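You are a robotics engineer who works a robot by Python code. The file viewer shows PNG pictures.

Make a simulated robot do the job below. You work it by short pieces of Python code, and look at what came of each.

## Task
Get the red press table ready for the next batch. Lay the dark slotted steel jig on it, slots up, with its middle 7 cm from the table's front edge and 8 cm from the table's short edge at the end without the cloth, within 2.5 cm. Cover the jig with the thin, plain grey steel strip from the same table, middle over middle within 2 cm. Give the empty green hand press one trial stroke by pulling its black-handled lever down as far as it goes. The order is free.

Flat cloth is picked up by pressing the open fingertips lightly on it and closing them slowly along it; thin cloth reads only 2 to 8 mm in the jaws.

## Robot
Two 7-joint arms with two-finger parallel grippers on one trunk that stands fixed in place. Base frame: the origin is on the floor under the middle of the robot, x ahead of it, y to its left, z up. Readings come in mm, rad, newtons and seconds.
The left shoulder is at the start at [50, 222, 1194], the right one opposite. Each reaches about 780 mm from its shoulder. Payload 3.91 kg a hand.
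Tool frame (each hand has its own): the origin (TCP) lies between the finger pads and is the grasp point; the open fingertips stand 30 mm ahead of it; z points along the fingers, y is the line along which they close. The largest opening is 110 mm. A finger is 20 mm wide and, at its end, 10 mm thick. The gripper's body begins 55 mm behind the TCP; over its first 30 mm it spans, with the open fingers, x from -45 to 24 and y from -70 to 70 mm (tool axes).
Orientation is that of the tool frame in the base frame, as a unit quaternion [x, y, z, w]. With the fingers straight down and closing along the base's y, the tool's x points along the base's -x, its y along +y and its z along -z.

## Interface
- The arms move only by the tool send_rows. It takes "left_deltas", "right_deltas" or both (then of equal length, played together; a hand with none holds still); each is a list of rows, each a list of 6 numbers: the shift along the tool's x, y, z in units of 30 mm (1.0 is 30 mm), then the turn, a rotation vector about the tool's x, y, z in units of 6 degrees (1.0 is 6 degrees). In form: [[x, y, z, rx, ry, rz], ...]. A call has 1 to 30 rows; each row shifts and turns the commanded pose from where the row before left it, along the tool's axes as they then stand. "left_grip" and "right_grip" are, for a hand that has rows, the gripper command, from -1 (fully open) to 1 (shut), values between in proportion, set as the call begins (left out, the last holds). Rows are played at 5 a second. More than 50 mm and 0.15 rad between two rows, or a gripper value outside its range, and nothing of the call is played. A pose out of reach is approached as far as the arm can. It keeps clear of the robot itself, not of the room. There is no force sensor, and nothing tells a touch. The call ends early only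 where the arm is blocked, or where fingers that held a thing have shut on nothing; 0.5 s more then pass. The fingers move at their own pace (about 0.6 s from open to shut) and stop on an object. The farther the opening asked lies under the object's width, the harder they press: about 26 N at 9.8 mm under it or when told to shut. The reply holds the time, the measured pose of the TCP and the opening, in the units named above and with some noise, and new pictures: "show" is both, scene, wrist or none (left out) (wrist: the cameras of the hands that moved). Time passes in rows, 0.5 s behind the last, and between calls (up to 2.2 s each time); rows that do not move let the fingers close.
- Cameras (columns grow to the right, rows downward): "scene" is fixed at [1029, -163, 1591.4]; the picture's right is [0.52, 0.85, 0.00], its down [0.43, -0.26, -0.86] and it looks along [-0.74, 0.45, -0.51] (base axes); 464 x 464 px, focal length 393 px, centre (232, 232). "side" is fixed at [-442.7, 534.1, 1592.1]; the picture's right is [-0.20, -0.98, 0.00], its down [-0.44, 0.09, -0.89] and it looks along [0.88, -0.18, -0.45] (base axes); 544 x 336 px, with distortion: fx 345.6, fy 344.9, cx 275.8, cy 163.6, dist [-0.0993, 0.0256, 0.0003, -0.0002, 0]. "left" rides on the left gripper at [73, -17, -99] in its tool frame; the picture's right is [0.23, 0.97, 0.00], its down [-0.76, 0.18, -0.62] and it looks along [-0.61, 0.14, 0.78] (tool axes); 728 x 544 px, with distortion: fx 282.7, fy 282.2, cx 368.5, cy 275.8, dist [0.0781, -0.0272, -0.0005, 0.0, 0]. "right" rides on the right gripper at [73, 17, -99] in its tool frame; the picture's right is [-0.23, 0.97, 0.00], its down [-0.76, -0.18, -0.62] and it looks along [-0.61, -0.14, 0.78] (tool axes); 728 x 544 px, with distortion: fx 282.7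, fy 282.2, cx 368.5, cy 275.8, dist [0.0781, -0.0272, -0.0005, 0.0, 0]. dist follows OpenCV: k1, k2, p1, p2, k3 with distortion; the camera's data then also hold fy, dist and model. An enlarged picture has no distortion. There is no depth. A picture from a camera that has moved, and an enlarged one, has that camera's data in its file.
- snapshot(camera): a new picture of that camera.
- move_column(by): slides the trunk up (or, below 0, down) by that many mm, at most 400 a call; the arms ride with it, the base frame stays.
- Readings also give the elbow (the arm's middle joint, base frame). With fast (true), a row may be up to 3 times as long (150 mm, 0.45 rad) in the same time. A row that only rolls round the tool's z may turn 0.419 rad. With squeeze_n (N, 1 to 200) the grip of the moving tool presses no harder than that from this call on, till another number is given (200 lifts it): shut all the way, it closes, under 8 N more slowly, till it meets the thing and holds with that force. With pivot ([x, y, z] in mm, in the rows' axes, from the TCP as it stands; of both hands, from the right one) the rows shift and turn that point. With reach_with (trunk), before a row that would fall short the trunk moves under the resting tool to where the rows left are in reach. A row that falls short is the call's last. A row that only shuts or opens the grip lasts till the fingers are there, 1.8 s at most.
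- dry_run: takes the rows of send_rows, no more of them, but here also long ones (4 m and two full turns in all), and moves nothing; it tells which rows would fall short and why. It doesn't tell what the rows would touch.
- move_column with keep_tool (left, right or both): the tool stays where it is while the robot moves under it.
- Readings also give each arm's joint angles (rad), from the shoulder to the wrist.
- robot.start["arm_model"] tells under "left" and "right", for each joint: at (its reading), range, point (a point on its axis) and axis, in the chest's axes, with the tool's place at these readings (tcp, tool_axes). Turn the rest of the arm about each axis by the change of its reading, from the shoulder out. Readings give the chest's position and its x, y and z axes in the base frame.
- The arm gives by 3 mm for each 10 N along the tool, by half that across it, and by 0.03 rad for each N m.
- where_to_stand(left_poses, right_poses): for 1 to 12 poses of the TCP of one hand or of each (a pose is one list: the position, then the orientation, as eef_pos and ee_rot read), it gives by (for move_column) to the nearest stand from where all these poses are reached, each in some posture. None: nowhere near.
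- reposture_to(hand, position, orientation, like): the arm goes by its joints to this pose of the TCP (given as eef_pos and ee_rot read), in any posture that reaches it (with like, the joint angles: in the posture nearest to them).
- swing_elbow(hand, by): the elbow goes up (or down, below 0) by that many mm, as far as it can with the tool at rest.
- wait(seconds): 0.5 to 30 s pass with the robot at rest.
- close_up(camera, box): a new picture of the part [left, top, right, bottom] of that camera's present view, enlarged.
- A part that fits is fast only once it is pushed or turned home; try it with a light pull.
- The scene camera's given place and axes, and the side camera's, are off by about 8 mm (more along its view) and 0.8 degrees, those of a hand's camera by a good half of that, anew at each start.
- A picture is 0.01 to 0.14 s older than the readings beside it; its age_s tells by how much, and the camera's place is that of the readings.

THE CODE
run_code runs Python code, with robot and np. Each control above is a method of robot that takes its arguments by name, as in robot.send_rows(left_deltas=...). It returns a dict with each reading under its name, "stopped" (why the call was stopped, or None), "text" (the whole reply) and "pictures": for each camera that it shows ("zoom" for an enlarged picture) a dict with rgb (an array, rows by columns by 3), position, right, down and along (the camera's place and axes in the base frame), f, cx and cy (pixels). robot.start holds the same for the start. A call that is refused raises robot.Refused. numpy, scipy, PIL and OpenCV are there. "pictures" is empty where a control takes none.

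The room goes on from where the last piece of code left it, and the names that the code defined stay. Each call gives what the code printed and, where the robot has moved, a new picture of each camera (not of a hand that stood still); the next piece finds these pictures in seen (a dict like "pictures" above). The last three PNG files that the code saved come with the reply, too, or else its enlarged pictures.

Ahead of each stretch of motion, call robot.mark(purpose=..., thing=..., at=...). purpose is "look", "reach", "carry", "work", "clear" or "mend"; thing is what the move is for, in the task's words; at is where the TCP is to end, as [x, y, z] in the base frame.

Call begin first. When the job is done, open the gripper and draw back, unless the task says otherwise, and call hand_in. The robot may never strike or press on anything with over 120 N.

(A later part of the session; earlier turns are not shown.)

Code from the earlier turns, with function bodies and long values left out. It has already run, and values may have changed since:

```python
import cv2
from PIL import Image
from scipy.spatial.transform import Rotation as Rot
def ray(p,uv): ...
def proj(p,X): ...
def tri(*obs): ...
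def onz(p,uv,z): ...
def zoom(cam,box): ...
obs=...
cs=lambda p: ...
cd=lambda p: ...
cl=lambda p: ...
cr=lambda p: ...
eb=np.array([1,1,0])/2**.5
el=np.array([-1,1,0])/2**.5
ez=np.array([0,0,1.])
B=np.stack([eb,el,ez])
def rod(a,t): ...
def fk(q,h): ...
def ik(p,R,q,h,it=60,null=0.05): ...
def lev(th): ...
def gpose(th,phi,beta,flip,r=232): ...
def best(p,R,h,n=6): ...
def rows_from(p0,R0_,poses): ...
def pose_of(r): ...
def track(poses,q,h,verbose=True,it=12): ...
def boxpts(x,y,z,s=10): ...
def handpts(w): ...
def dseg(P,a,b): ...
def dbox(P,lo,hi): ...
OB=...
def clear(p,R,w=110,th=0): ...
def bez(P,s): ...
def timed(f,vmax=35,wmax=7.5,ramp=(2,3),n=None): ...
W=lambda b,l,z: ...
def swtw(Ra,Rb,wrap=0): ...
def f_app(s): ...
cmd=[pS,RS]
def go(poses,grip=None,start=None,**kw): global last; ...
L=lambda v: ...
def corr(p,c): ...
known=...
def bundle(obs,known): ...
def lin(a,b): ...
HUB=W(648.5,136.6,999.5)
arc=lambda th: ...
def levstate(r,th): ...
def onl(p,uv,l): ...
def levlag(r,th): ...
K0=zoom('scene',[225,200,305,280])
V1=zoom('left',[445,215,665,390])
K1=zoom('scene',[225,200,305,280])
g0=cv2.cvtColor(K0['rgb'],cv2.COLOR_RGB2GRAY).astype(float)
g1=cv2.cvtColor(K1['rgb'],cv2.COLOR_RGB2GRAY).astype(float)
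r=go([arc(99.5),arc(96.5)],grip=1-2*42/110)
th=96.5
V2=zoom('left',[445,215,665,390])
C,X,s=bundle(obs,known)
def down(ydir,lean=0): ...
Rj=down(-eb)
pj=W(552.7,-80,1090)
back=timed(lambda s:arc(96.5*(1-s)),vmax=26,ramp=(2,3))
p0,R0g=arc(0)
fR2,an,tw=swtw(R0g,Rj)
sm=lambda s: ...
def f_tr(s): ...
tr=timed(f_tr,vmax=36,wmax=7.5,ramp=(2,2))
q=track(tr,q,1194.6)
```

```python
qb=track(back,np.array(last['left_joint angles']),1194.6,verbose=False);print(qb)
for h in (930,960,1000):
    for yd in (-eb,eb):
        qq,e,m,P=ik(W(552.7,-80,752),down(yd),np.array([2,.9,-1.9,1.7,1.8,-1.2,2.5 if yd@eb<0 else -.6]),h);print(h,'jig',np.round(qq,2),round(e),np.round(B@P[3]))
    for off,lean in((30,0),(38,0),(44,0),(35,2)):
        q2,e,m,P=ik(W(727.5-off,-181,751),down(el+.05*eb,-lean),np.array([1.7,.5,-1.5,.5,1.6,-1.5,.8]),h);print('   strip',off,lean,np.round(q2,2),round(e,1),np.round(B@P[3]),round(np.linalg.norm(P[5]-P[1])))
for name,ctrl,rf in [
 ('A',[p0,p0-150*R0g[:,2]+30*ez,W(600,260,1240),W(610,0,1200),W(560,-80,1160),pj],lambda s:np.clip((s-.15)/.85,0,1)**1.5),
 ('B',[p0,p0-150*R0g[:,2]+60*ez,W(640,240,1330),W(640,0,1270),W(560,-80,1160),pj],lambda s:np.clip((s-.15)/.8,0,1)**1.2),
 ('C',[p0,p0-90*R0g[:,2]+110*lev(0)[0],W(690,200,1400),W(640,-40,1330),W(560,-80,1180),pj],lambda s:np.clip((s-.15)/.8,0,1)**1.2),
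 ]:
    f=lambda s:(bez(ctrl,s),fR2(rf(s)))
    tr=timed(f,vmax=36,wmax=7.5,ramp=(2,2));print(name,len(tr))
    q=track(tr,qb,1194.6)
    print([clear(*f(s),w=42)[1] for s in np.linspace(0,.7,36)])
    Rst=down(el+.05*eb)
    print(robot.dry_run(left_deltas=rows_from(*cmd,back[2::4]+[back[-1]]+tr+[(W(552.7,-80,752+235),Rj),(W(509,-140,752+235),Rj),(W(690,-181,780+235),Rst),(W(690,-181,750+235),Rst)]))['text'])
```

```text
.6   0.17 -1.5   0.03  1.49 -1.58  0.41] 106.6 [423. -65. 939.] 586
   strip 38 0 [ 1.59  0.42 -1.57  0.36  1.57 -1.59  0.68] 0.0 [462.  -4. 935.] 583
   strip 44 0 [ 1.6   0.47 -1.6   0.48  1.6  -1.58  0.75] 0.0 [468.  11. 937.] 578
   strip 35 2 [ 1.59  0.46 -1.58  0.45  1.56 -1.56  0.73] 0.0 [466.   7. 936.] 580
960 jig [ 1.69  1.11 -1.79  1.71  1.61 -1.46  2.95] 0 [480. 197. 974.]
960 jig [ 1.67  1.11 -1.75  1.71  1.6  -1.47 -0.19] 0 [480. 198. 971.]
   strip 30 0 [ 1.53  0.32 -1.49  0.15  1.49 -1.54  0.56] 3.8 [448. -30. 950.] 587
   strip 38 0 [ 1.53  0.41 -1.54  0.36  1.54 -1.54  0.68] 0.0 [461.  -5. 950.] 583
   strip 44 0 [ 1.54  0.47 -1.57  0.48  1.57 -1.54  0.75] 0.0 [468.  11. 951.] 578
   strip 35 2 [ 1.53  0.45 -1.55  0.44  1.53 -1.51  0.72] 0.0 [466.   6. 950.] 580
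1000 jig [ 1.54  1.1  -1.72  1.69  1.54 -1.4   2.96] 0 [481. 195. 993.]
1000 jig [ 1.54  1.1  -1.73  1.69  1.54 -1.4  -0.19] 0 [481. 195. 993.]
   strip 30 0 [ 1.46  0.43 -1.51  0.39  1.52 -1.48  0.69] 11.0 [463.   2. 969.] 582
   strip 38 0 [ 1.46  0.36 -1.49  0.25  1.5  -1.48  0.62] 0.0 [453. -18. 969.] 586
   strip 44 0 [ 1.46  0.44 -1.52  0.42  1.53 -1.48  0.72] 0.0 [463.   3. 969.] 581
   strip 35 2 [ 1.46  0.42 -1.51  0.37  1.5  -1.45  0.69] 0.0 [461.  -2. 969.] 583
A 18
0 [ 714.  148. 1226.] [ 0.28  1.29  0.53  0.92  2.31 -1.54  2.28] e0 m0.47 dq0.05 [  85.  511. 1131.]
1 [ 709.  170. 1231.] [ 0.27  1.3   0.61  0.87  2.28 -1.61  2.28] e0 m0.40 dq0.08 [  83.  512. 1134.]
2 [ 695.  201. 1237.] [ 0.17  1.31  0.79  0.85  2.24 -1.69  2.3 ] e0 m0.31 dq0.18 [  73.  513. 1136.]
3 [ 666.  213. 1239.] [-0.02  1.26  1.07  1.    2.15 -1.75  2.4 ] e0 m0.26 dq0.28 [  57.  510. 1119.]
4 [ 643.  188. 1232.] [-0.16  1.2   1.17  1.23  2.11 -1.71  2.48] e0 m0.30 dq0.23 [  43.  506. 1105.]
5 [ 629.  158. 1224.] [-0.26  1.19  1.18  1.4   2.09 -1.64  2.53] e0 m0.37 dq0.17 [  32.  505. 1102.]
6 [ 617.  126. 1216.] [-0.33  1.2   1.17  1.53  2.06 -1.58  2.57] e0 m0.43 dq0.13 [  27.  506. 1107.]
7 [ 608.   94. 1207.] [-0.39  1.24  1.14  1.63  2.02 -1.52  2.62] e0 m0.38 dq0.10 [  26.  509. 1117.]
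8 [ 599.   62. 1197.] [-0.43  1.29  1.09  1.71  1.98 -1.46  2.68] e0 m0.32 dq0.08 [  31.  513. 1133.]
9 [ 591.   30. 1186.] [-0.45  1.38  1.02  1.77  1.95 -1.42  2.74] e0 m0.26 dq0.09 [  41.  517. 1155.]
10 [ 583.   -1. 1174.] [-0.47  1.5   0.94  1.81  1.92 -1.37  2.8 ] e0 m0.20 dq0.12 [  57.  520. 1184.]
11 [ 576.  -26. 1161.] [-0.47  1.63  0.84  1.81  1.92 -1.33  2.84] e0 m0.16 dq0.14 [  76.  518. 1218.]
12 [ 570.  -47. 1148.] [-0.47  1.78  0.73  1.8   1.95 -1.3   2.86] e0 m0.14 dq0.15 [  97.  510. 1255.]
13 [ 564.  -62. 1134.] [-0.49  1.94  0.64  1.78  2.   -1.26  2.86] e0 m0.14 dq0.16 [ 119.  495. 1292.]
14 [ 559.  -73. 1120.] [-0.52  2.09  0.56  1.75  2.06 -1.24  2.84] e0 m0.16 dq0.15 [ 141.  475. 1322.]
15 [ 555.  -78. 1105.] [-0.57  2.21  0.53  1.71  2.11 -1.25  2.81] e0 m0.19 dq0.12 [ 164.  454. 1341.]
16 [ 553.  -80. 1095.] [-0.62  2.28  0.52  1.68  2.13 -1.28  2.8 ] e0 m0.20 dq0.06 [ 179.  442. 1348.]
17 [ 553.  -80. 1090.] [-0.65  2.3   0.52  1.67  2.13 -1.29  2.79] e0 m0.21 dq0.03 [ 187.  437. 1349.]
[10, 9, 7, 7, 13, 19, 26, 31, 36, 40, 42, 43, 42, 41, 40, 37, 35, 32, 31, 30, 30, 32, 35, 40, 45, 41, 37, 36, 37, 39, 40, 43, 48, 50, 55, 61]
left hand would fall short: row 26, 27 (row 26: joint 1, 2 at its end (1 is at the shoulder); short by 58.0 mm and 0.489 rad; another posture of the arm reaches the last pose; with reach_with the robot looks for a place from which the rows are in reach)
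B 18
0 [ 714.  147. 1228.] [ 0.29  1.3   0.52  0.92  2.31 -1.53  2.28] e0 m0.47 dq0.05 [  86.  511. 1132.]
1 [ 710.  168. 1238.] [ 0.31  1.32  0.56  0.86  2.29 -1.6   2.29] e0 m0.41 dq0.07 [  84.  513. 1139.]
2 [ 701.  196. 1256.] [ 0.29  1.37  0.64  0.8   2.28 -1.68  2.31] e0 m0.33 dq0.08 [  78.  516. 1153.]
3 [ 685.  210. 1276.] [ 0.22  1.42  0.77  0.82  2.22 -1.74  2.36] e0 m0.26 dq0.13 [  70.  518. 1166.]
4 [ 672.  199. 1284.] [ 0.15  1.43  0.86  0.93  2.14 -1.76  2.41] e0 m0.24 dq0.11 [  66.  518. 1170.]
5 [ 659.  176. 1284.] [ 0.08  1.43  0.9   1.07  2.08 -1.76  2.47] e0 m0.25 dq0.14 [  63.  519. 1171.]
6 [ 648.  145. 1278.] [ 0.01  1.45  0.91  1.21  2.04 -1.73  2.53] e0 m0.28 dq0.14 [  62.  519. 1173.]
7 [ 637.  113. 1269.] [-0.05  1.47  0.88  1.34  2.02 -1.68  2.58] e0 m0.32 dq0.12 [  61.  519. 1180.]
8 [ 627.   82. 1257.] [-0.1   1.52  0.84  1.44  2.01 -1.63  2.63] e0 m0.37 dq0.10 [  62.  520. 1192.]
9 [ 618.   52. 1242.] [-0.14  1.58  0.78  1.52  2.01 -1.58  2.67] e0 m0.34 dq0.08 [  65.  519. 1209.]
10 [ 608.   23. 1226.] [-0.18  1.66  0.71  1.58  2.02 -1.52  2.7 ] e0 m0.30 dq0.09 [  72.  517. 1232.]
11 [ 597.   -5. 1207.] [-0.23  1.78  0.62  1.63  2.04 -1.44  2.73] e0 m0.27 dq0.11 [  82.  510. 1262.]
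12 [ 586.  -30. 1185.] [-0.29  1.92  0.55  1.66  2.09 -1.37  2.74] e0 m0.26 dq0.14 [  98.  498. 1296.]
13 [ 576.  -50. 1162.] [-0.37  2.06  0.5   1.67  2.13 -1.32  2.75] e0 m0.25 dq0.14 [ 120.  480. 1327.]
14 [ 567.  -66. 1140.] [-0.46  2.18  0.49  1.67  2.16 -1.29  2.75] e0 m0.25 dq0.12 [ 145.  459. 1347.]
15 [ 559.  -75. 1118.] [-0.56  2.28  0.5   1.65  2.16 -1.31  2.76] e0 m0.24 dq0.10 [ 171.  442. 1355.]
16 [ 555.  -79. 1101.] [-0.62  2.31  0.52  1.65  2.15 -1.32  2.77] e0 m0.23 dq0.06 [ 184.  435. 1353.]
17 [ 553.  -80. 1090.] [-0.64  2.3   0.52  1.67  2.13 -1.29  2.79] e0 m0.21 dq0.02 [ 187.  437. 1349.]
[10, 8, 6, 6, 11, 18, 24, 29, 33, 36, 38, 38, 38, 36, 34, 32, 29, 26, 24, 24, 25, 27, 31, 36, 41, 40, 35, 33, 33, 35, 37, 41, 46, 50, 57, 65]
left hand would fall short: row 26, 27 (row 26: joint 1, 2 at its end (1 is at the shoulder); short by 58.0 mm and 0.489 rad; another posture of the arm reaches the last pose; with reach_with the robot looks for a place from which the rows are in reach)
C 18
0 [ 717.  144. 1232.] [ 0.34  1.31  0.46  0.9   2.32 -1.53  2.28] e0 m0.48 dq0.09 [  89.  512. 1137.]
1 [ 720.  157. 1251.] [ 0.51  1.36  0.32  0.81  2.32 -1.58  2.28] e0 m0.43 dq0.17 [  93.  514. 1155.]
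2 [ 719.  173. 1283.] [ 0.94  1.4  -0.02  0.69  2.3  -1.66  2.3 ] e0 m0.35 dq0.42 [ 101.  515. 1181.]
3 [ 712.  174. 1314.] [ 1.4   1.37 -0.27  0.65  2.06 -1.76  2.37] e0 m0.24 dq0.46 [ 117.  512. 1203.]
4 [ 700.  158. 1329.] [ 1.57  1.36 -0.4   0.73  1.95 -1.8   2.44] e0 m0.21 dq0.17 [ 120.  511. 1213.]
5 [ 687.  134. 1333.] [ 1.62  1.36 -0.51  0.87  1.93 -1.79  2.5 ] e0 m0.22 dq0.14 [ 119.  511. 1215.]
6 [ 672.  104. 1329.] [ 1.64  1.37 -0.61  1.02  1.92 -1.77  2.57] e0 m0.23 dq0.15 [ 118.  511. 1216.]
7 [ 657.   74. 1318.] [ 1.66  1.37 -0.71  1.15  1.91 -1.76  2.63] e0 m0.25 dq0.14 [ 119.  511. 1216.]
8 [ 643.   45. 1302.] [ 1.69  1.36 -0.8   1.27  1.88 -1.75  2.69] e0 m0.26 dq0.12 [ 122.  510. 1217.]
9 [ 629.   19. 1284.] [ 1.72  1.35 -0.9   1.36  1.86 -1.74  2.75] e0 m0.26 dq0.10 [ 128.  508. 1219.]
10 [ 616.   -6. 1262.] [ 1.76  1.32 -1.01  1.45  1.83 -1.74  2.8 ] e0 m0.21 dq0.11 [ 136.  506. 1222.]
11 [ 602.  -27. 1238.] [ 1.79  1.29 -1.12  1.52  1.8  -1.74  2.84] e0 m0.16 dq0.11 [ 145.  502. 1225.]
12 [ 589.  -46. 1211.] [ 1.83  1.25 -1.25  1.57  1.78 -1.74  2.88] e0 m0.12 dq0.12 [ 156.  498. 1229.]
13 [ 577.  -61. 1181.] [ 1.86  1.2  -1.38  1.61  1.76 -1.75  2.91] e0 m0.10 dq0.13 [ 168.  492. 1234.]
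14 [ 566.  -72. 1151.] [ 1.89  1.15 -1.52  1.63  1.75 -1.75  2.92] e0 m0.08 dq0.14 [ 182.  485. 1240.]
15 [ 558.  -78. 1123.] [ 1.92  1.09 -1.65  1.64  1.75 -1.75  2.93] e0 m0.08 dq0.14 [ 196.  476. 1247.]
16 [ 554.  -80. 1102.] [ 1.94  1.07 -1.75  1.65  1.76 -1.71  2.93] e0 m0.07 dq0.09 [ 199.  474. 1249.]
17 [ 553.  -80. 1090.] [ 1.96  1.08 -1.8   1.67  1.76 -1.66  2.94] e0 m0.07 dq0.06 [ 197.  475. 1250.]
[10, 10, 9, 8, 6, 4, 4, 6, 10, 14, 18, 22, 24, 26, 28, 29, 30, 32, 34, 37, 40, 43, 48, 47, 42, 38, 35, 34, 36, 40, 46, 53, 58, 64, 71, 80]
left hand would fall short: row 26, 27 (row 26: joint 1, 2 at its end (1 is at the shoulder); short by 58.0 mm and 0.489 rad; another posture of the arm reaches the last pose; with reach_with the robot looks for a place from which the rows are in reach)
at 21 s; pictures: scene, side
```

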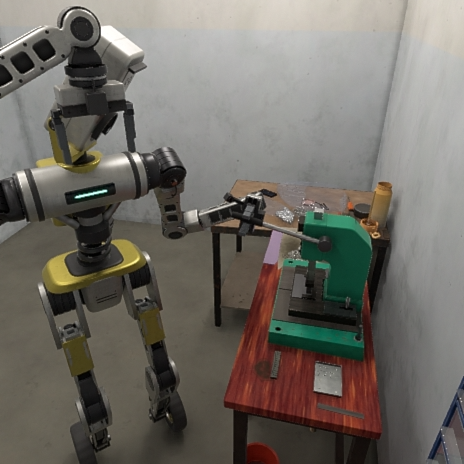

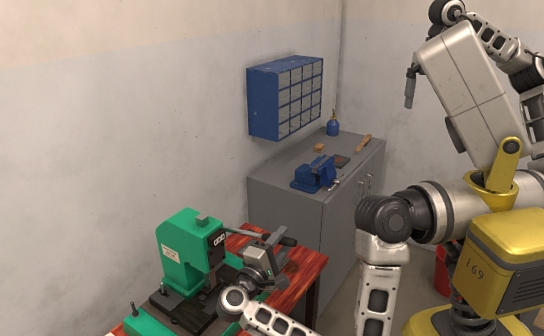

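```python
Rj=down(eb);pj=W(552.7,-80,1090)
def armclear(q,h):
    t,R,P,A=fk(q,h);pts=np.vstack([np.linspace(P[1],P[3],12),np.linspace(P[3],P[5],12)])
    d={k:dbox(pts,*v).min()-55 for k,v in OB.items()};d['lever']=dseg(pts,HUB,HUB+278*lev(0)[0]).min()-66
    k=min(d,key=d.get);return k,round(d[k])
ctrl=[p0,p0-110*R0g[:,2]+5*ez,W(650,235,1240),W(590,160,1240)]
fR3,an,tw=swtw(R0g,Rj);print(an,tw)
if tw<0: fR3,an,tw=swtw(R0g,Rj,1)
print(an,tw)
f_out=lambda s:(bez(ctrl,s),fR3(.25*np.clip((s-.25)/.75,0,1)**1.5,.12*np.clip((s-.3)/.7,0,1)**1.5))
out=timed(f_out,vmax=34,wmax=7.5,ramp=(2,1));print(len(out))
qo=track(out,qb,1194.6)
print([clear(*f_out(s),w=46)[1] for s in np.linspace(0,1,30)])
qj,e,m,P=ik(pj,Rj,np.array([1.7,1.1,-1.75,1.7,1.6,-1.5,-.2]),1194.6);print(qj,e)
for s_ in np.linspace(0,1,13):
    q=qo+(qj-qo)*s_;t,R,P,A=fk(q,1194.6);print(np.round(B@t),np.round(B@R[:,2],2),clear(t,R,46),armclear(q,1194.6),np.round(P[3]))
print(robot.dry_run(left_deltas=rows_from(*cmd,back+out))['text'])
```

```text
87.69462940223698 -155.691708821025
87.69462940223698 204.308291178975
9
0 [ 714.  146. 1224.] [ 0.28  1.29  0.53  0.92  2.31 -1.53  2.27] e0 m0.47 dq0.05 [  86.  510. 1129.]
1 [ 710.  166. 1226.] [ 0.27  1.29  0.6   0.88  2.28 -1.6   2.28] e0 m0.41 dq0.07 [  84.  511. 1131.]
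2 [ 700.  194. 1229.] [ 0.19  1.3   0.75  0.84  2.24 -1.68  2.28] e0 m0.33 dq0.14 [  76.  512. 1133.]
3 [ 680.  215. 1234.] [ 0.04  1.29  0.98  0.9   2.18 -1.74  2.31] e0 m0.26 dq0.23 [  63.  512. 1128.]
4 [ 656.  216. 1237.] [-0.1   1.25  1.15  1.05  2.12 -1.77  2.32] e0 m0.24 dq0.17 [  50.  510. 1119.]
5 [ 636.  206. 1238.] [-0.21  1.22  1.25  1.2   2.1  -1.76  2.32] e0 m0.24 dq0.15 [  38.  508. 1112.]
6 [ 617.  190. 1239.] [-0.3   1.2   1.32  1.35  2.09 -1.74  2.32] e0 m0.26 dq0.14 [  27.  506. 1108.]
7 [ 599.  171. 1240.] [-0.38  1.19  1.36  1.48  2.08 -1.72  2.31] e0 m0.29 dq0.13 [  19.  505. 1108.]
8 [ 590.  160. 1240.] [-0.43  1.19  1.39  1.54  2.08 -1.7   2.31] e0 m0.31 dq0.06 [  14.  506. 1110.]
[12, 12, 11, 10, 11, 14, 18, 23, 27, 31, 35, 38, 41, 43, 45, 46, 46, 47, 47, 48, 48, 49, 50, 51, 53, 55, 57, 61, 65, 70]
[ 1.979  1.076 -1.831  1.67   1.77  -1.652 -0.208] 3.8326554442747354e-13
[ 590.  160. 1240.] [ 0.12 -0.9  -0.41] ('lever', 70) ('head', 154) [  14.  506. 1110.]
[ 596.  123. 1213.] [ 0.03 -0.9  -0.44] ('lever', 51) ('head', 122) [  36.  504. 1099.]
[ 596.   81. 1190.] [-0.06 -0.88 -0.47] ('lever', 18) ('ram', 94) [  60.  502. 1093.]
[ 591.   39. 1173.] [-0.15 -0.85 -0.51] ('lever', 14) ('lever', 57) [  84.  499. 1091.]
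[ 581.   -2. 1159.] [-0.23 -0.8  -0.56] ('lever', 31) ('lever', 35) [ 109.  496. 1095.]
[ 568.  -40. 1147.] [-0.29 -0.73 -0.62] ('lever', 43) ('lever', 43) [ 132.  493. 1103.]
[ 554.  -71. 1137.] [-0.32 -0.65 -0.69] ('lever', 51) ('ram', 62) [ 154.  489. 1116.]
[ 541.  -95. 1127.] [-0.32 -0.55 -0.77] ('lever', 96) ('head', 70) [ 172.  486. 1133.]
[ 531. -110. 1118.] [-0.3  -0.45 -0.84] ('lever', 143) ('head', 78) [ 187.  483. 1153.]
[ 527. -117. 1108.] [-0.25 -0.34 -0.91] ('lever', 164) ('ram', 91) [ 197.  480. 1176.]
[ 529. -114. 1099.] [-0.18 -0.23 -0.96] ('lever', 173) ('ram', 105) [ 202.  477. 1201.]
[ 538. -102. 1093.] [-0.09 -0.11 -0.99] ('lever', 179) ('ram', 123) [ 202.  476. 1227.]
[ 553.  -80. 1090.] [ 0. -0. -1.] ('lever', 167) ('ram', 143) [ 197.  474. 1253.]
every row is in reach
at 21 s; pictures: scene, side
```

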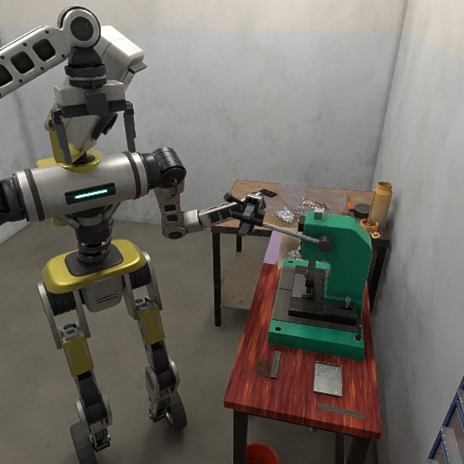

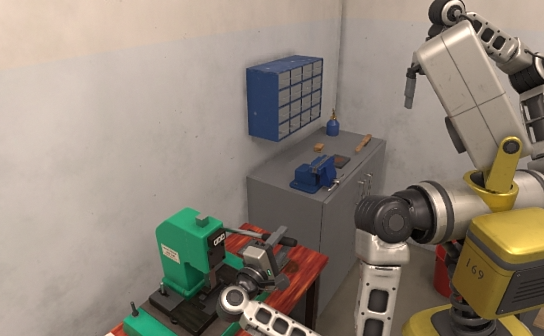

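```python
ctrl=[p0,p0-135*R0g[:,2]+5*ez,W(575,245,1245),W(545,45,1205)]
f_out=lambda s:(bez(ctrl,s),fR3(.6*np.clip((s-.2)/.8,0,1)**1.5,.45*np.clip((s-.25)/.75,0,1)**1.5))
out=timed(f_out,vmax=36,wmax=8,ramp=(2,1));print(len(out))
qo=track(out,qb,1194.6)
print([clear(*f_out(s),w=46)[1] for s in np.linspace(0,1,30)])
for s_ in np.linspace(0,1,13):
    q=qo+(qj-qo)*s_;t,R,P,A=fk(q,1194.6);print(np.round(B@t),np.round(B@R[:,2],2),clear(t,R,46),armclear(q,1194.6),np.round(P[3]))
print(robot.dry_run(left_deltas=rows_from(*cmd,back[1::2]+out))['text'])
```

```text
17
0 [ 714.  148. 1224.] [ 0.27  1.29  0.54  0.92  2.31 -1.54  2.27] e0 m0.47 dq0.05 [  85.  510. 1129.]
1 [ 708.  171. 1226.] [ 0.24  1.29  0.64  0.88  2.27 -1.61  2.28] e0 m0.40 dq0.10 [  81.  511. 1130.]
2 [ 690.  202. 1230.] [ 0.1   1.28  0.87  0.89  2.22 -1.7   2.31] e0 m0.31 dq0.23 [  69.  511. 1127.]
3 [ 666.  218. 1232.] [-0.05  1.26  1.1   0.99  2.15 -1.76  2.31] e0 m0.25 dq0.23 [  54.  510. 1120.]
4 [ 648.  219. 1233.] [-0.17  1.24  1.22  1.09  2.11 -1.78  2.25] e0 m0.22 dq0.12 [  43.  509. 1116.]
5 [ 633.  215. 1233.] [-0.27  1.22  1.3   1.19  2.1  -1.79  2.19] e0 m0.22 dq0.10 [  32.  508. 1113.]
6 [ 620.  208. 1232.] [-0.35  1.21  1.37  1.28  2.09 -1.79  2.12] e0 m0.22 dq0.10 [  23.  507. 1113.]
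7 [ 608.  197. 1231.] [-0.42  1.2   1.41  1.38  2.08 -1.78  2.05] e0 m0.23 dq0.09 [  16.  507. 1113.]
8 [ 597.  185. 1229.] [-0.48  1.2   1.44  1.46  2.06 -1.77  1.98] e0 m0.24 dq0.09 [  11.  506. 1115.]
9 [ 587.  171. 1227.] [-0.52  1.21  1.45  1.54  2.04 -1.76  1.91] e0 m0.24 dq0.08 [   8.  507. 1117.]
10 [ 578.  155. 1225.] [-0.54  1.22  1.45  1.62  2.02 -1.76  1.85] e0 m0.25 dq0.07 [   7.  508. 1121.]
11 [ 570.  137. 1222.] [-0.56  1.24  1.44  1.69  2.   -1.75  1.79] e0 m0.26 dq0.07 [   9.  509. 1126.]
12 [ 563.  119. 1219.] [-0.56  1.26  1.41  1.75  1.98 -1.74  1.73] e0 m0.27 dq0.06 [  14.  511. 1133.]
13 [ 556.   99. 1215.] [-0.56  1.3   1.37  1.8   1.96 -1.73  1.67] e0 m0.28 dq0.06 [  21.  514. 1142.]
14 [ 551.   78. 1211.] [-0.55  1.35  1.32  1.84  1.94 -1.71  1.61] e0 m0.30 dq0.06 [  30.  516. 1154.]
15 [ 547.   56. 1207.] [-0.54  1.42  1.25  1.87  1.92 -1.69  1.55] e0 m0.32 dq0.07 [  41.  519. 1168.]
16 [ 545.   45. 1205.] [-0.52  1.45  1.2   1.88  1.92 -1.68  1.52] e0 m0.33 dq0.05 [  47.  519. 1177.]
[12, 11, 10, 9, 13, 19, 25, 31, 37, 42, 46, 49, 51, 54, 56, 58, 59, 61, 62, 65, 68, 73, 80, 84, 80, 81, 88, 101, 114, 119]
[ 545.   45. 1205.] [ 0.08 -0.57 -0.82] ('ram', 119) ('lever', 155) [  47.  519. 1177.]
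[ 550.   41. 1184.] [ 0.03 -0.57 -0.82] ('ram', 97) ('lever', 133) [  52.  518. 1164.]
[ 552.   31. 1163.] [-0.02 -0.57 -0.82] ('ram', 85) ('lever', 114) [  60.  517. 1152.]
[ 552.   16. 1144.] [-0.08 -0.57 -0.82] ('lever', 79) ('lever', 99) [  73.  514. 1143.]
[ 548.   -3. 1127.] [-0.14 -0.55 -0.82] ('lever', 69) ('lever', 91) [  89.  511. 1136.]
[ 543.  -24. 1113.] [-0.19 -0.52 -0.83] ('lever', 73) ('ram', 88) [ 107.  508. 1134.]
[ 537.  -46. 1102.] [-0.22 -0.48 -0.85] ('lever', 92) ('ram', 82) [ 127.  504. 1136.]
[ 530.  -66. 1094.] [-0.24 -0.42 -0.88] ('lever', 123) ('ram', 82) [ 147.  499. 1144.]
[ 525.  -83. 1087.] [-0.24 -0.35 -0.91] ('lever', 136) ('ram', 86) [ 165.  494. 1157.]
[ 524.  -93. 1083.] [-0.21 -0.27 -0.94] ('lever', 151) ('ram', 93) [ 180.  489. 1176.]
[ 527.  -97. 1082.] [-0.16 -0.18 -0.97] ('lever', 165) ('ram', 105) [ 191.  484. 1198.]
[ 537.  -93. 1084.] [-0.08 -0.09 -0.99] ('head', 171) ('ram', 121) [ 197.  479. 1224.]
[ 553.  -80. 1090.] [ 0. -0. -1.] ('lever', 167) ('ram', 143) [ 197.  474. 1253.]
every row is in reach
at 21 s; pictures: scene, side
```

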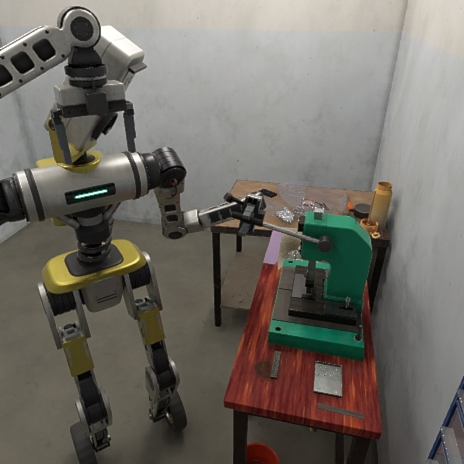

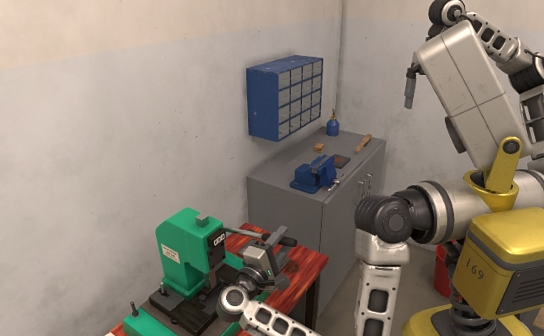

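```python
r=go(back)
c_=zoom('side',[190,220,250,260])
```

```text
t 25.2 stopped None blz [ 716.016  138.452 1223.6  ] err [0.056 1.852 0.662] rot err [ 0.038 -0.03  -0.368] w 41.8 
  q [-0.466, 1.478, 0.787, 0.937, 2.8, -1.384, 2.077] elbow [58.5, 520.7, 1177.4] chest [-1.2, 0.4, 1195.5]
at 25 s; pictures: scene, left, side, 089_zoom.png
```

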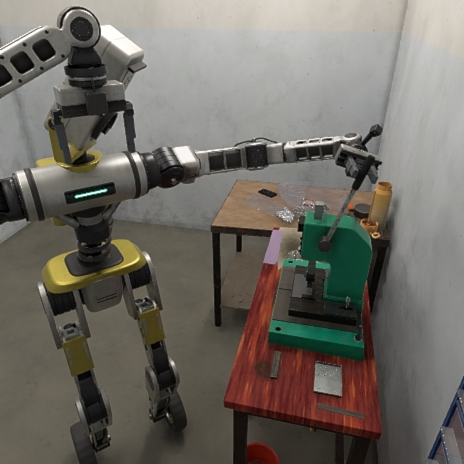

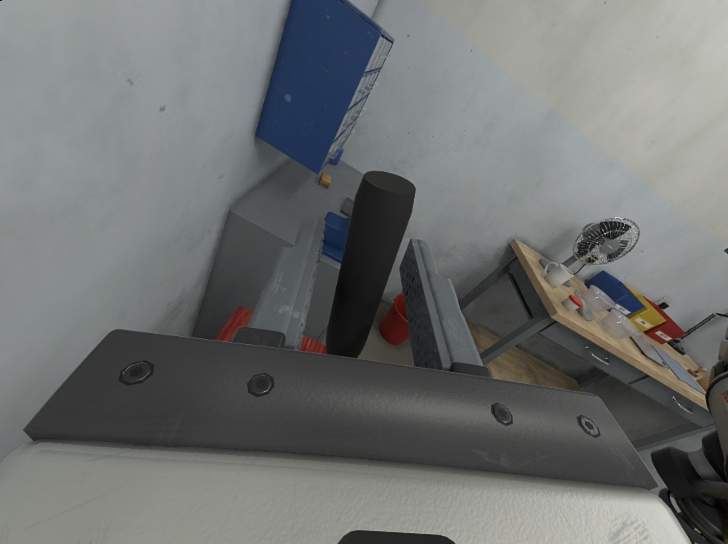

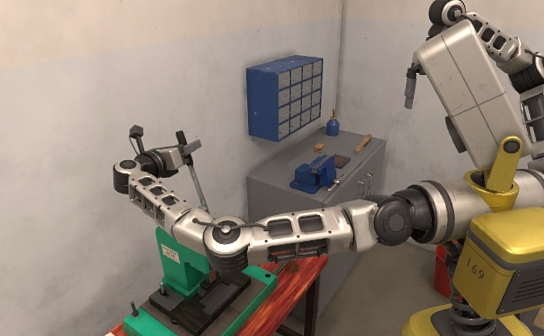

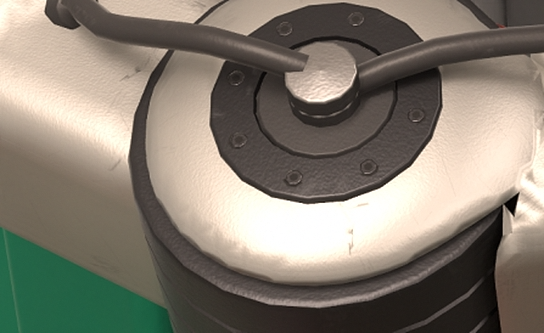

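```python
d=robot.dry_run(left_deltas=rows_from(*cmd,out))['text'];print(d)
if d.startswith('every'):
    robot.mark(purpose='clear',thing='black-handled lever of the green hand press',at=L(out[-1][0]))
    r=go(out,grip=1-2*50/110)
    qo=np.array(r['left_joint angles'])
    for s_ in np.linspace(0,1,13):
        q=qo+(qj-qo)*s_;t,R,P,A=fk(q,1194.6);print(np.round(B@t),np.round(B@R[:,2],2),clear(t,R,50),armclear(q,1194.6),np.round(P[3]))
    c_=zoom('side',[190,220,250,260])
```

```text
every row is in reach
t 28.9 stopped None blz [ 544.543   46.457 1203.9  ] err [-0.457  1.457 -1.1  ] rot err [ 0.162  0.036 -0.194] w 49.7 
  q [-0.522, 1.45, 1.216, 1.874, 1.92, -1.688, 1.515] elbow [49.6, 519.0, 1174.0] chest [-1.1, 0.0, 1194.2]
[ 544.   47. 1205.] [ 0.07 -0.57 -0.82] ('ram', 119) ('lever', 155) [  46.  519. 1176.]
[ 549.   43. 1184.] [ 0.03 -0.57 -0.82] ('ram', 97) ('lever', 134) [  51.  518. 1164.]
[ 551.   33. 1164.] [-0.03 -0.57 -0.82] ('ram', 84) ('lever', 114) [  60.  517. 1152.]
[ 551.   18. 1144.] [-0.09 -0.56 -0.82] ('lever', 79) ('lever', 99) [  73.  514. 1142.]
[ 548.   -2. 1128.] [-0.14 -0.55 -0.82] ('lever', 69) ('lever', 91) [  89.  511. 1135.]
[ 543.  -24. 1114.] [-0.19 -0.52 -0.83] ('lever', 73) ('ram', 87) [ 107.  508. 1133.]
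[ 536.  -46. 1102.] [-0.23 -0.48 -0.85] ('lever', 92) ('ram', 82) [ 127.  503. 1136.]
[ 530.  -66. 1094.] [-0.24 -0.42 -0.88] ('lever', 123) ('ram', 82) [ 147.  499. 1144.]
[ 525.  -82. 1088.] [-0.24 -0.35 -0.91] ('lever', 136) ('ram', 86) [ 165.  494. 1157.]
[ 523.  -93. 1084.] [-0.21 -0.27 -0.94] ('lever', 151) ('ram', 93) [ 180.  489. 1175.]
[ 527.  -97. 1082.] [-0.16 -0.18 -0.97] ('lever', 165) ('ram', 105) [ 192.  484. 1198.]
[ 537.  -93. 1084.] [-0.09 -0.09 -0.99] ('head', 171) ('ram', 121) [ 197.  479. 1224.]
[ 553.  -80. 1090.] [ 0. -0. -1.] ('lever', 167) ('ram', 143) [ 197.  474. 1253.]
at 29 s; pictures: scene, left, side, 093_zoom.png
```

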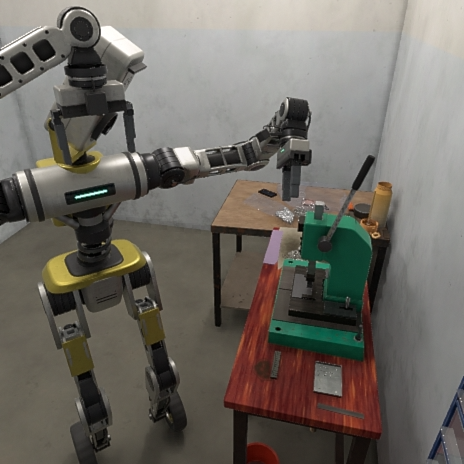

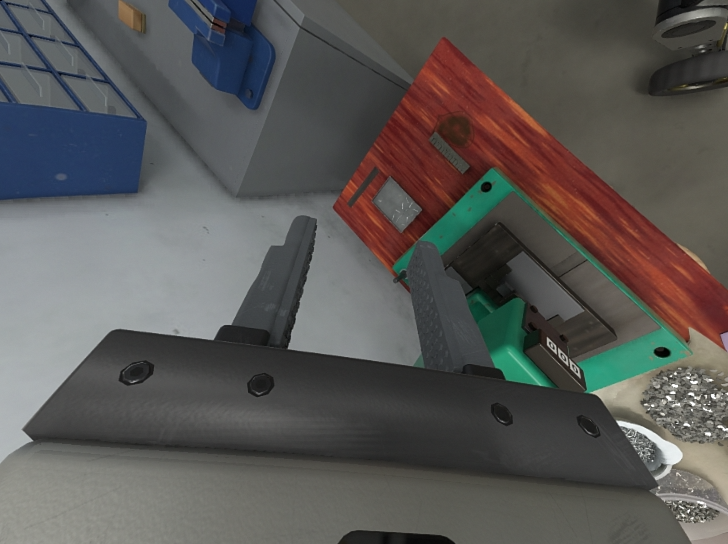

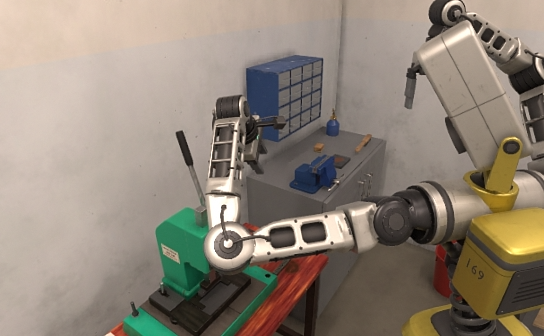

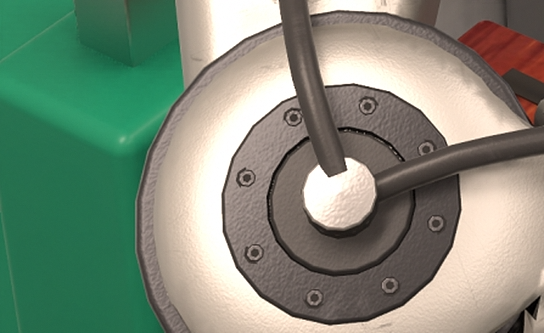

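```python
Y1=zoom('left',[320,100,510,245]);Y2=zoom('left',[525,320,605,395])
robot.mark(purpose='reach',thing='dark slotted steel jig',at=L(W(552.7,-79.5,754)))
r=robot.reposture_to(hand='left',position=L(pj),orientation=[float(v) for v in Rot.from_matrix(Rj).as_quat()],like=[float(v) for v in qj]);last=r
print(r['text'])
q=np.array(r['left_joint angles'])
cl_=[armclear(q,h) for h in np.linspace(1194,955,9)];print(cl_)
if not r['stopped'] and np.linalg.norm(pose_of(r)[0]-pj)<6 and min(c[1] for c in cl_)>20:
    r=robot.move_column(by=-245);last=r;print(r['text'])
```

```text
t: 34.4
left_eef_pos: [446.8, 334.6, 1089.7]
left_ee_rot: [0.38, 0.925, 0.0, -0.001]
left_width: 49.7
left_joint angles: [1.929, 1.082, -1.759, 1.672, 1.752, -1.684, -0.195]
left_elbow: [199.0, 476.6, 1243.8]
right_eef_pos: [278.7, 0.9, 1366.7]
right_ee_rot: [0.0, 1.0, 0.001, 0.0]
right_width: 109.8
right_joint angles: [2.423, 0.162, -1.346, 1.342, -0.747, 2.011, -1.665]
right_elbow: [240.7, -250.0, 1418.8]
trunk travel left (down, up): [-436.0, 46.0]
chest position: [0.2, -1.2, 1193.2]
chest axes: [[1.0, 0.0, 0.0001], [0.0, 1.0, 0.0], [-0.0001, 0.0, 1.0]]
[('ram', 137), ('ram', 116), ('ram', 97), ('head', 76), ('head', 53), ('head', 33), ('head', 19), ('head', 16), ('head', 16)]
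at 34 s; pictures: scene, left, side, 095_zoom.png, 096_zoom.png
```

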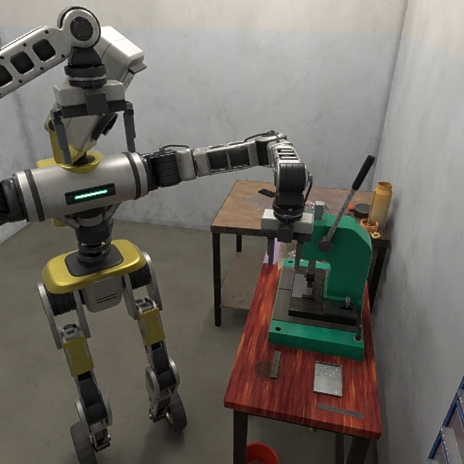

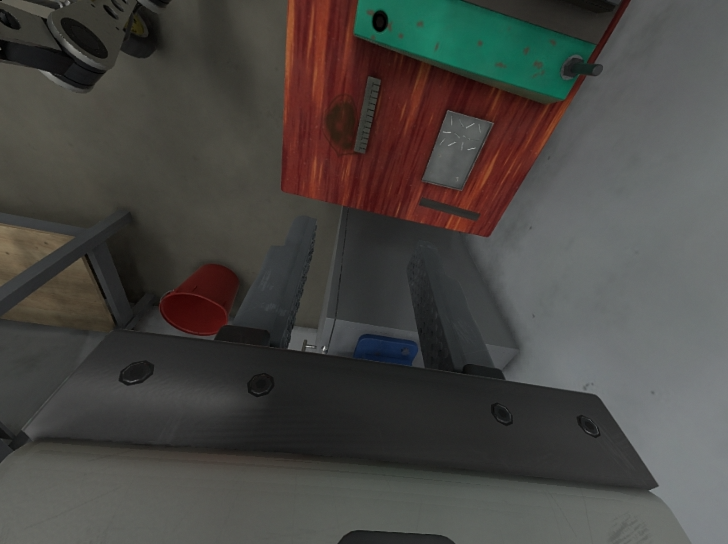

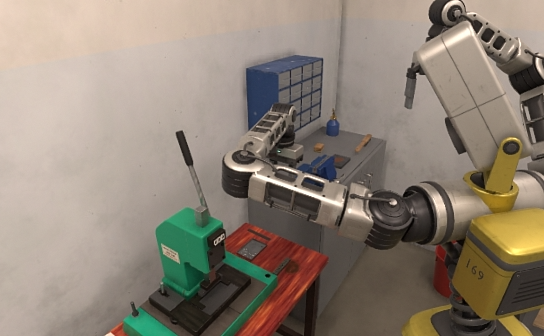

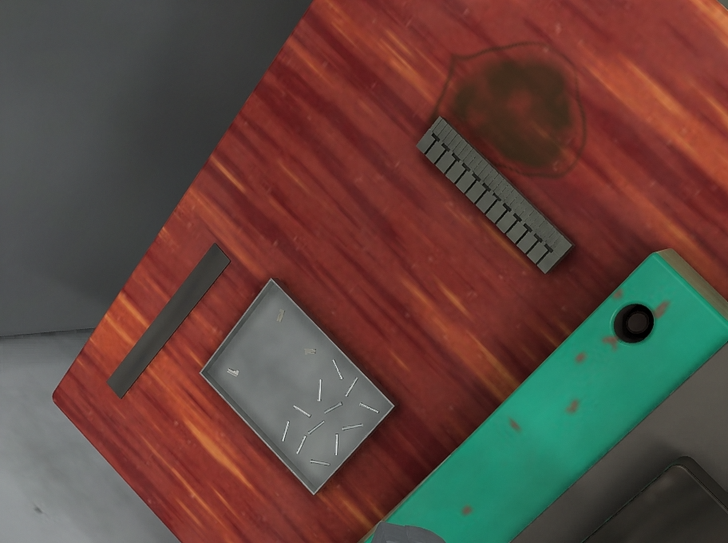

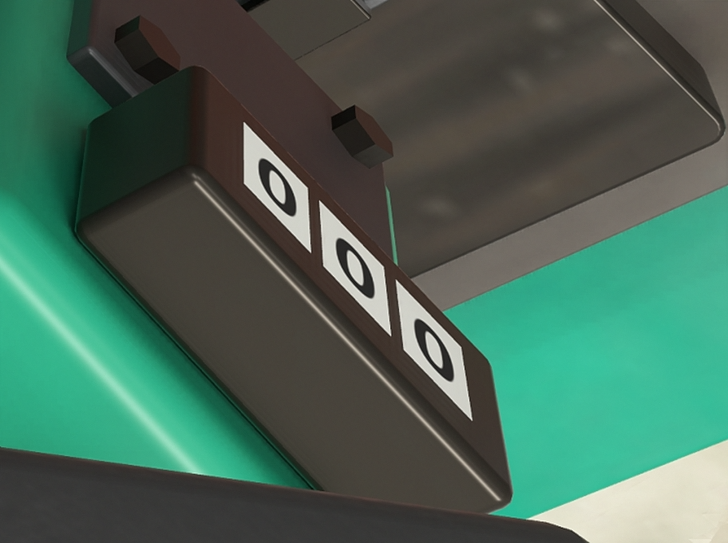

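```python
Y3=zoom('left',[270,60,520,248])
E=zoom('side',[195,125,325,215])
Pe=np.array(last['left_elbow'])
im=E['rgb'].copy()
for rad,col in((40,(255,0,0)),(55,(0,0,255))):
    for a in np.linspace(0,2*np.pi,60):
        u=proj(cd(E),Pe+rad*(np.cos(a)*eb+np.sin(a)*el));cv2.circle(im,(int(u[0]),int(u[1])),1,col,-1)
for b_,l_ in((566,166),(566,220),(580,152)):
    u=proj(cd(E),W(b_,l_,Pe[2]));cv2.circle(im,(int(u[0]),int(u[1])),3,(0,160,0),-1)
Image.fromarray(im).save('el.png');Image.fromarray(Y3['rgb']).save('y3.png')
```

```text
at 34 s; pictures: el.png, y3.png
```

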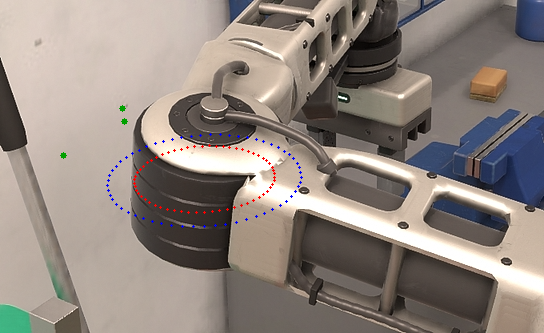

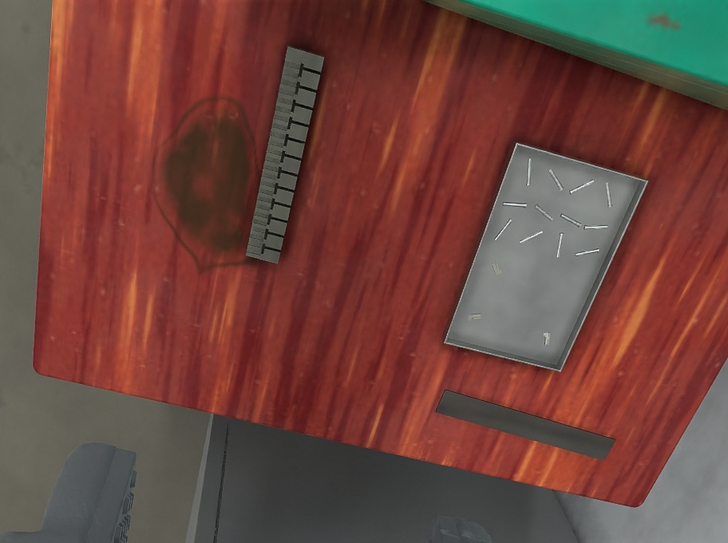

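```python
r=robot.move_column(by=-245);last=r;print(r['text'])
Y4=zoom('left',[250,10,480,290]);Y5=zoom('left',[450,150,728,360])
```

```text
t: 38.0
left_eef_pos: [448.2, 333.5, 845.1]
left_ee_rot: [0.38, 0.925, -0.001, 0.0]
left_width: 49.7
left_joint angles: [1.92, 1.082, -1.751, 1.674, 1.749, -1.684, -0.194]
left_elbow: [198.3, 475.9, 998.3]
right_eef_pos: [279.0, 1.3, 1120.9]
right_ee_rot: [-0.001, 1.0, 0.001, 0.0]
right_width: 109.8
right_joint angles: [2.417, 0.164, -1.34, 1.347, -0.75, 2.011, -1.662]
right_elbow: [240.9, -251.1, 1174.3]
trunk travel left (down, up): [-191.0, 291.0]
chest position: [-0.0, -0.2, 949.2]
chest axes: [[1.0, 0.0, -0.0001], [0.0, 1.0, 0.0], [0.0001, 0.0, 1.0]]
at 38 s; pictures: scene, right, left, side, 102_zoom.png, 103_zoom.png
```

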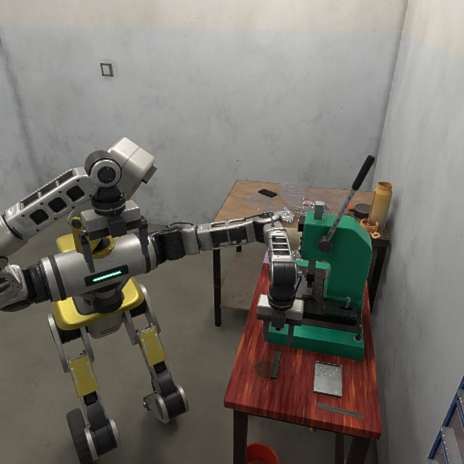

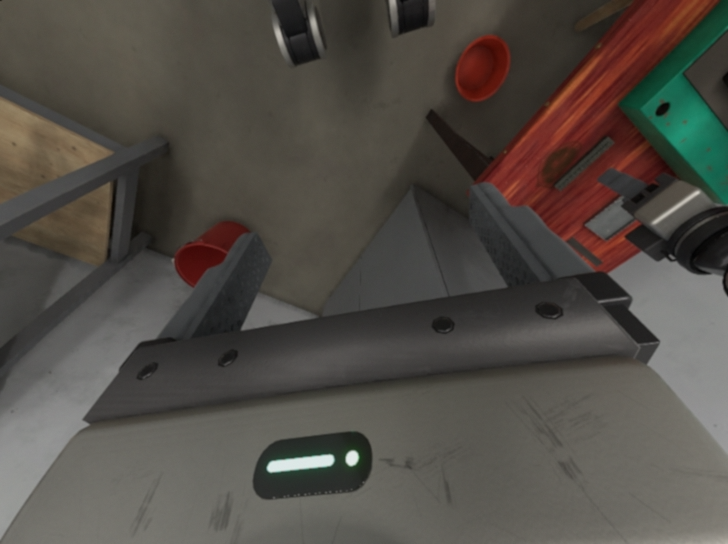

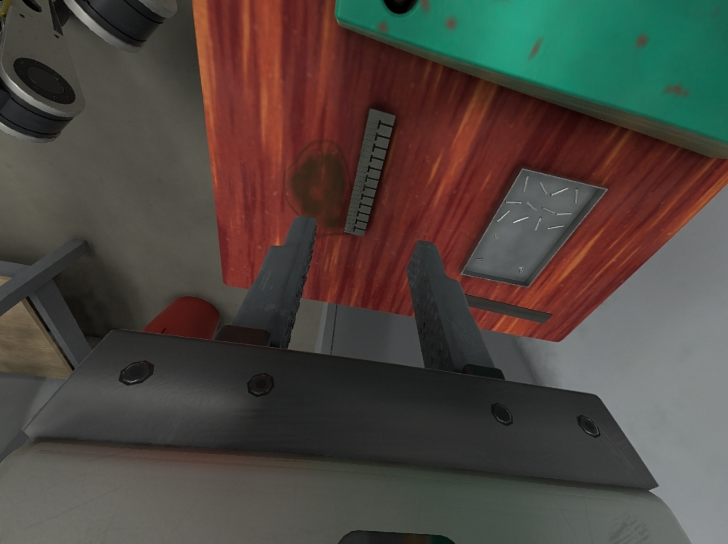

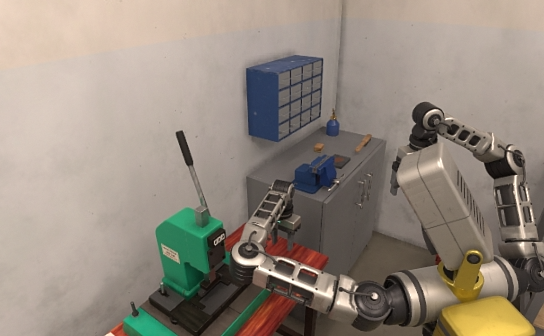

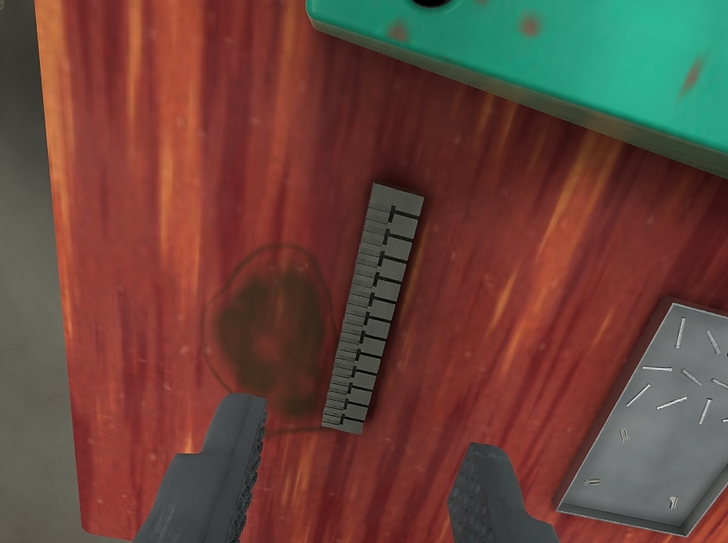

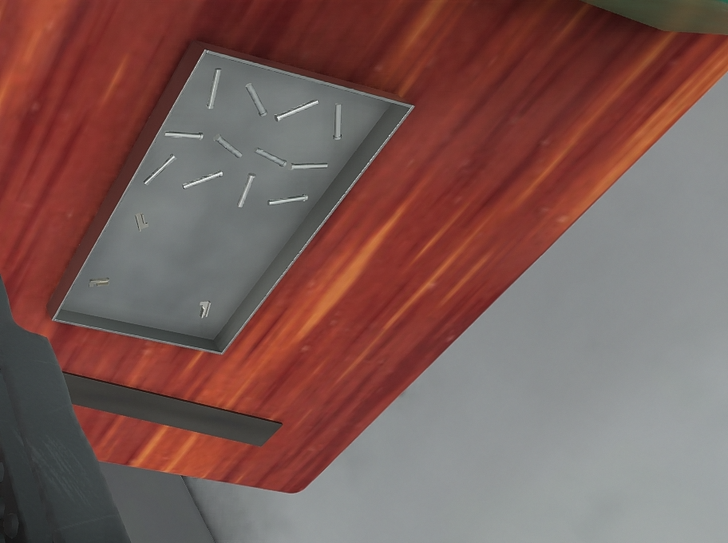

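```python
for P_,d in ((Y1,{'j1':(438,117),'j2':(416,147),'j3':(545,273),'j4':(572,245),'st1':(215,243),'st2':(231,261),'st3':(122,398),'st4':(106,381),'trayA':(272,278),'trayB':(394,406),'trayC':(314,494),'trayD':(200,373),'hole':(634,323)}),
 (Y3,{'j1':(246,256),'j2':(278,264),'j3':(324,57),'j4':(288,47),'st1':(435,412),'st2':(443,390),'st3':(616,439),'st4':(606,460),'trayA':(444,342),'trayB':(516,143),'trayC':(648,181),'trayD':(562,371)}),
 (Y4,{'j1':(321,426),'j2':(361,434),'j3':(424,198),'j4':(373,182),'trayA':(555,511),'trayB':(673,302)}),
 (Y5,{'st3':(283,424),'st4':(261,446),'trayA':(52,320),'trayB':(205,49),'trayC':(414,106),'trayD':(223,353)})):
    for n,uv in d.items():obs[n].append(('l',P_,uv))
C,X,s=bundle(obs,known)
print(C,s.x[24:26],np.abs(s.fun[26:]).max(),s.fun[26:].std())
for n in X:print(n,B@X[n])
zt=np.mean([X[n][2] for n in('st1','st2','st3','st4')])-1.2;print(zt)
for n,P_,uvs in(('front',Y3,[(51,0),(33,362)]),('short',Y3,[(42,375),(632,507)]),('front',Y4,[(35,0),(80,524)]),('short',Y5,[(100,461),(290,493)])):
    print(n,[B@onz(cl(P_),uv,zt) for uv in uvs])
J1=zoom('scene',[255,345,300,390]);S1=zoom('scene',[312,385,368,441])
```

```text
{'l': array([ 0.846, -5.344,  1.967,  0.167,  0.553, -0.01 ]), 'r': array([ 1.349,  0.998, -0.579, -0.177,  0.653,  0.025]), 's': array([-1.347,  0.232,  4.066,  0.42 ,  0.254,  0.198]), 'd': array([ 2.752,  2.959,  4.313, -0.055, -0.098,  0.387])} [ 0.417 -0.463] 2.6058616841336297 0.6362730118137245
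trayA [ 659.762 -142.632  730.548]
trayB [659.641 -43.646 730.963]
trayC [727.522 -43.488 732.481]
trayD [ 728.507 -142.282  731.096]
st1 [ 670.635 -184.64   723.733]
st2 [ 671.467 -171.268  723.61 ]
st3 [ 782.791 -176.401  723.12 ]
st4 [ 782.44  -190.446  723.164]
j1 [ 544.906 -124.485  729.411]
j2 [ 561.376 -124.22   730.189]
j3 [561.45  -32.825 730.078]
j4 [544.698 -32.675 730.942]
hole [544.619  17.889 766.525]
tabFR [ 439.835 -218.12   718.457]
tabBR [ 821.171 -217.402  721.712]
levtip [ 729.612  138.91  1265.777]
levh0 [ 701.788  139.172 1176.511]
ramtop [ 618.972  194.425 1100.352]
root [ 654.646  139.658 1018.923]
722.2068798036173
front [array([438.078, -41.864, 722.207]), array([ 439.021, -210.76 ,  722.207])]
short [array([ 444.405, -217.277,  722.207]), array([ 814.345, -217.267,  722.207])]
front [array([442.126, -12.668, 722.207]), array([ 441.332, -209.982,  722.207])]
short [array([ 719.957, -215.744,  722.207]), array([ 815.638, -215.639,  722.207])]
at 38 s; pictures: 105_zoom.png, 106_zoom.png
```

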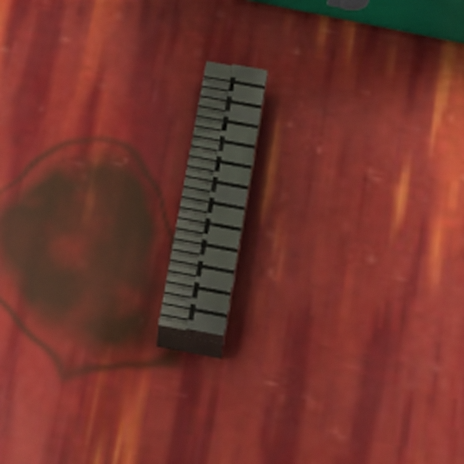

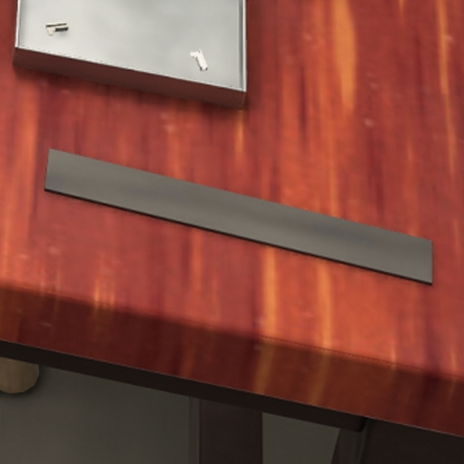

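```python
cmd[0],cmd[1]=W(552.7,-80,845),Rj
pJ=W(553.1,-78.5,753.8)
r=go(timed(lin(tuple(cmd),(pJ,Rj)),vmax=25,ramp=(1,3)),grip=1-2*38/110)
r=go([(pJ,Rj)],grip=1,squeeze_n=20)
a=zoom('scene',[250,335,305,390])
```

```text
t 39.5 stopped None blz [552.887 -78.984 753.6  ] err [-0.213 -0.484 -0.2  ] rot err [ 0.106  0.044 -0.284] w 38.0 
  q [1.731, 1.108, -1.796, 1.716, 1.632, -1.482, -0.194] elbow [199.5, 479.6, 971.8] chest [-0.0, -0.2, 949.1]
t 40.7 stopped None blz [552.816 -78.913 753.5  ] err [-0.284 -0.413 -0.3  ] rot err [ 0.106  0.044 -0.284] w 16.9 
  q [1.731, 1.11, -1.796, 1.716, 1.632, -1.482, -0.194] elbow [199.5, 479.6, 971.8] chest [-0.0, -0.2, 949.1]
at 41 s; pictures: scene, left, side, 109_zoom.png
```

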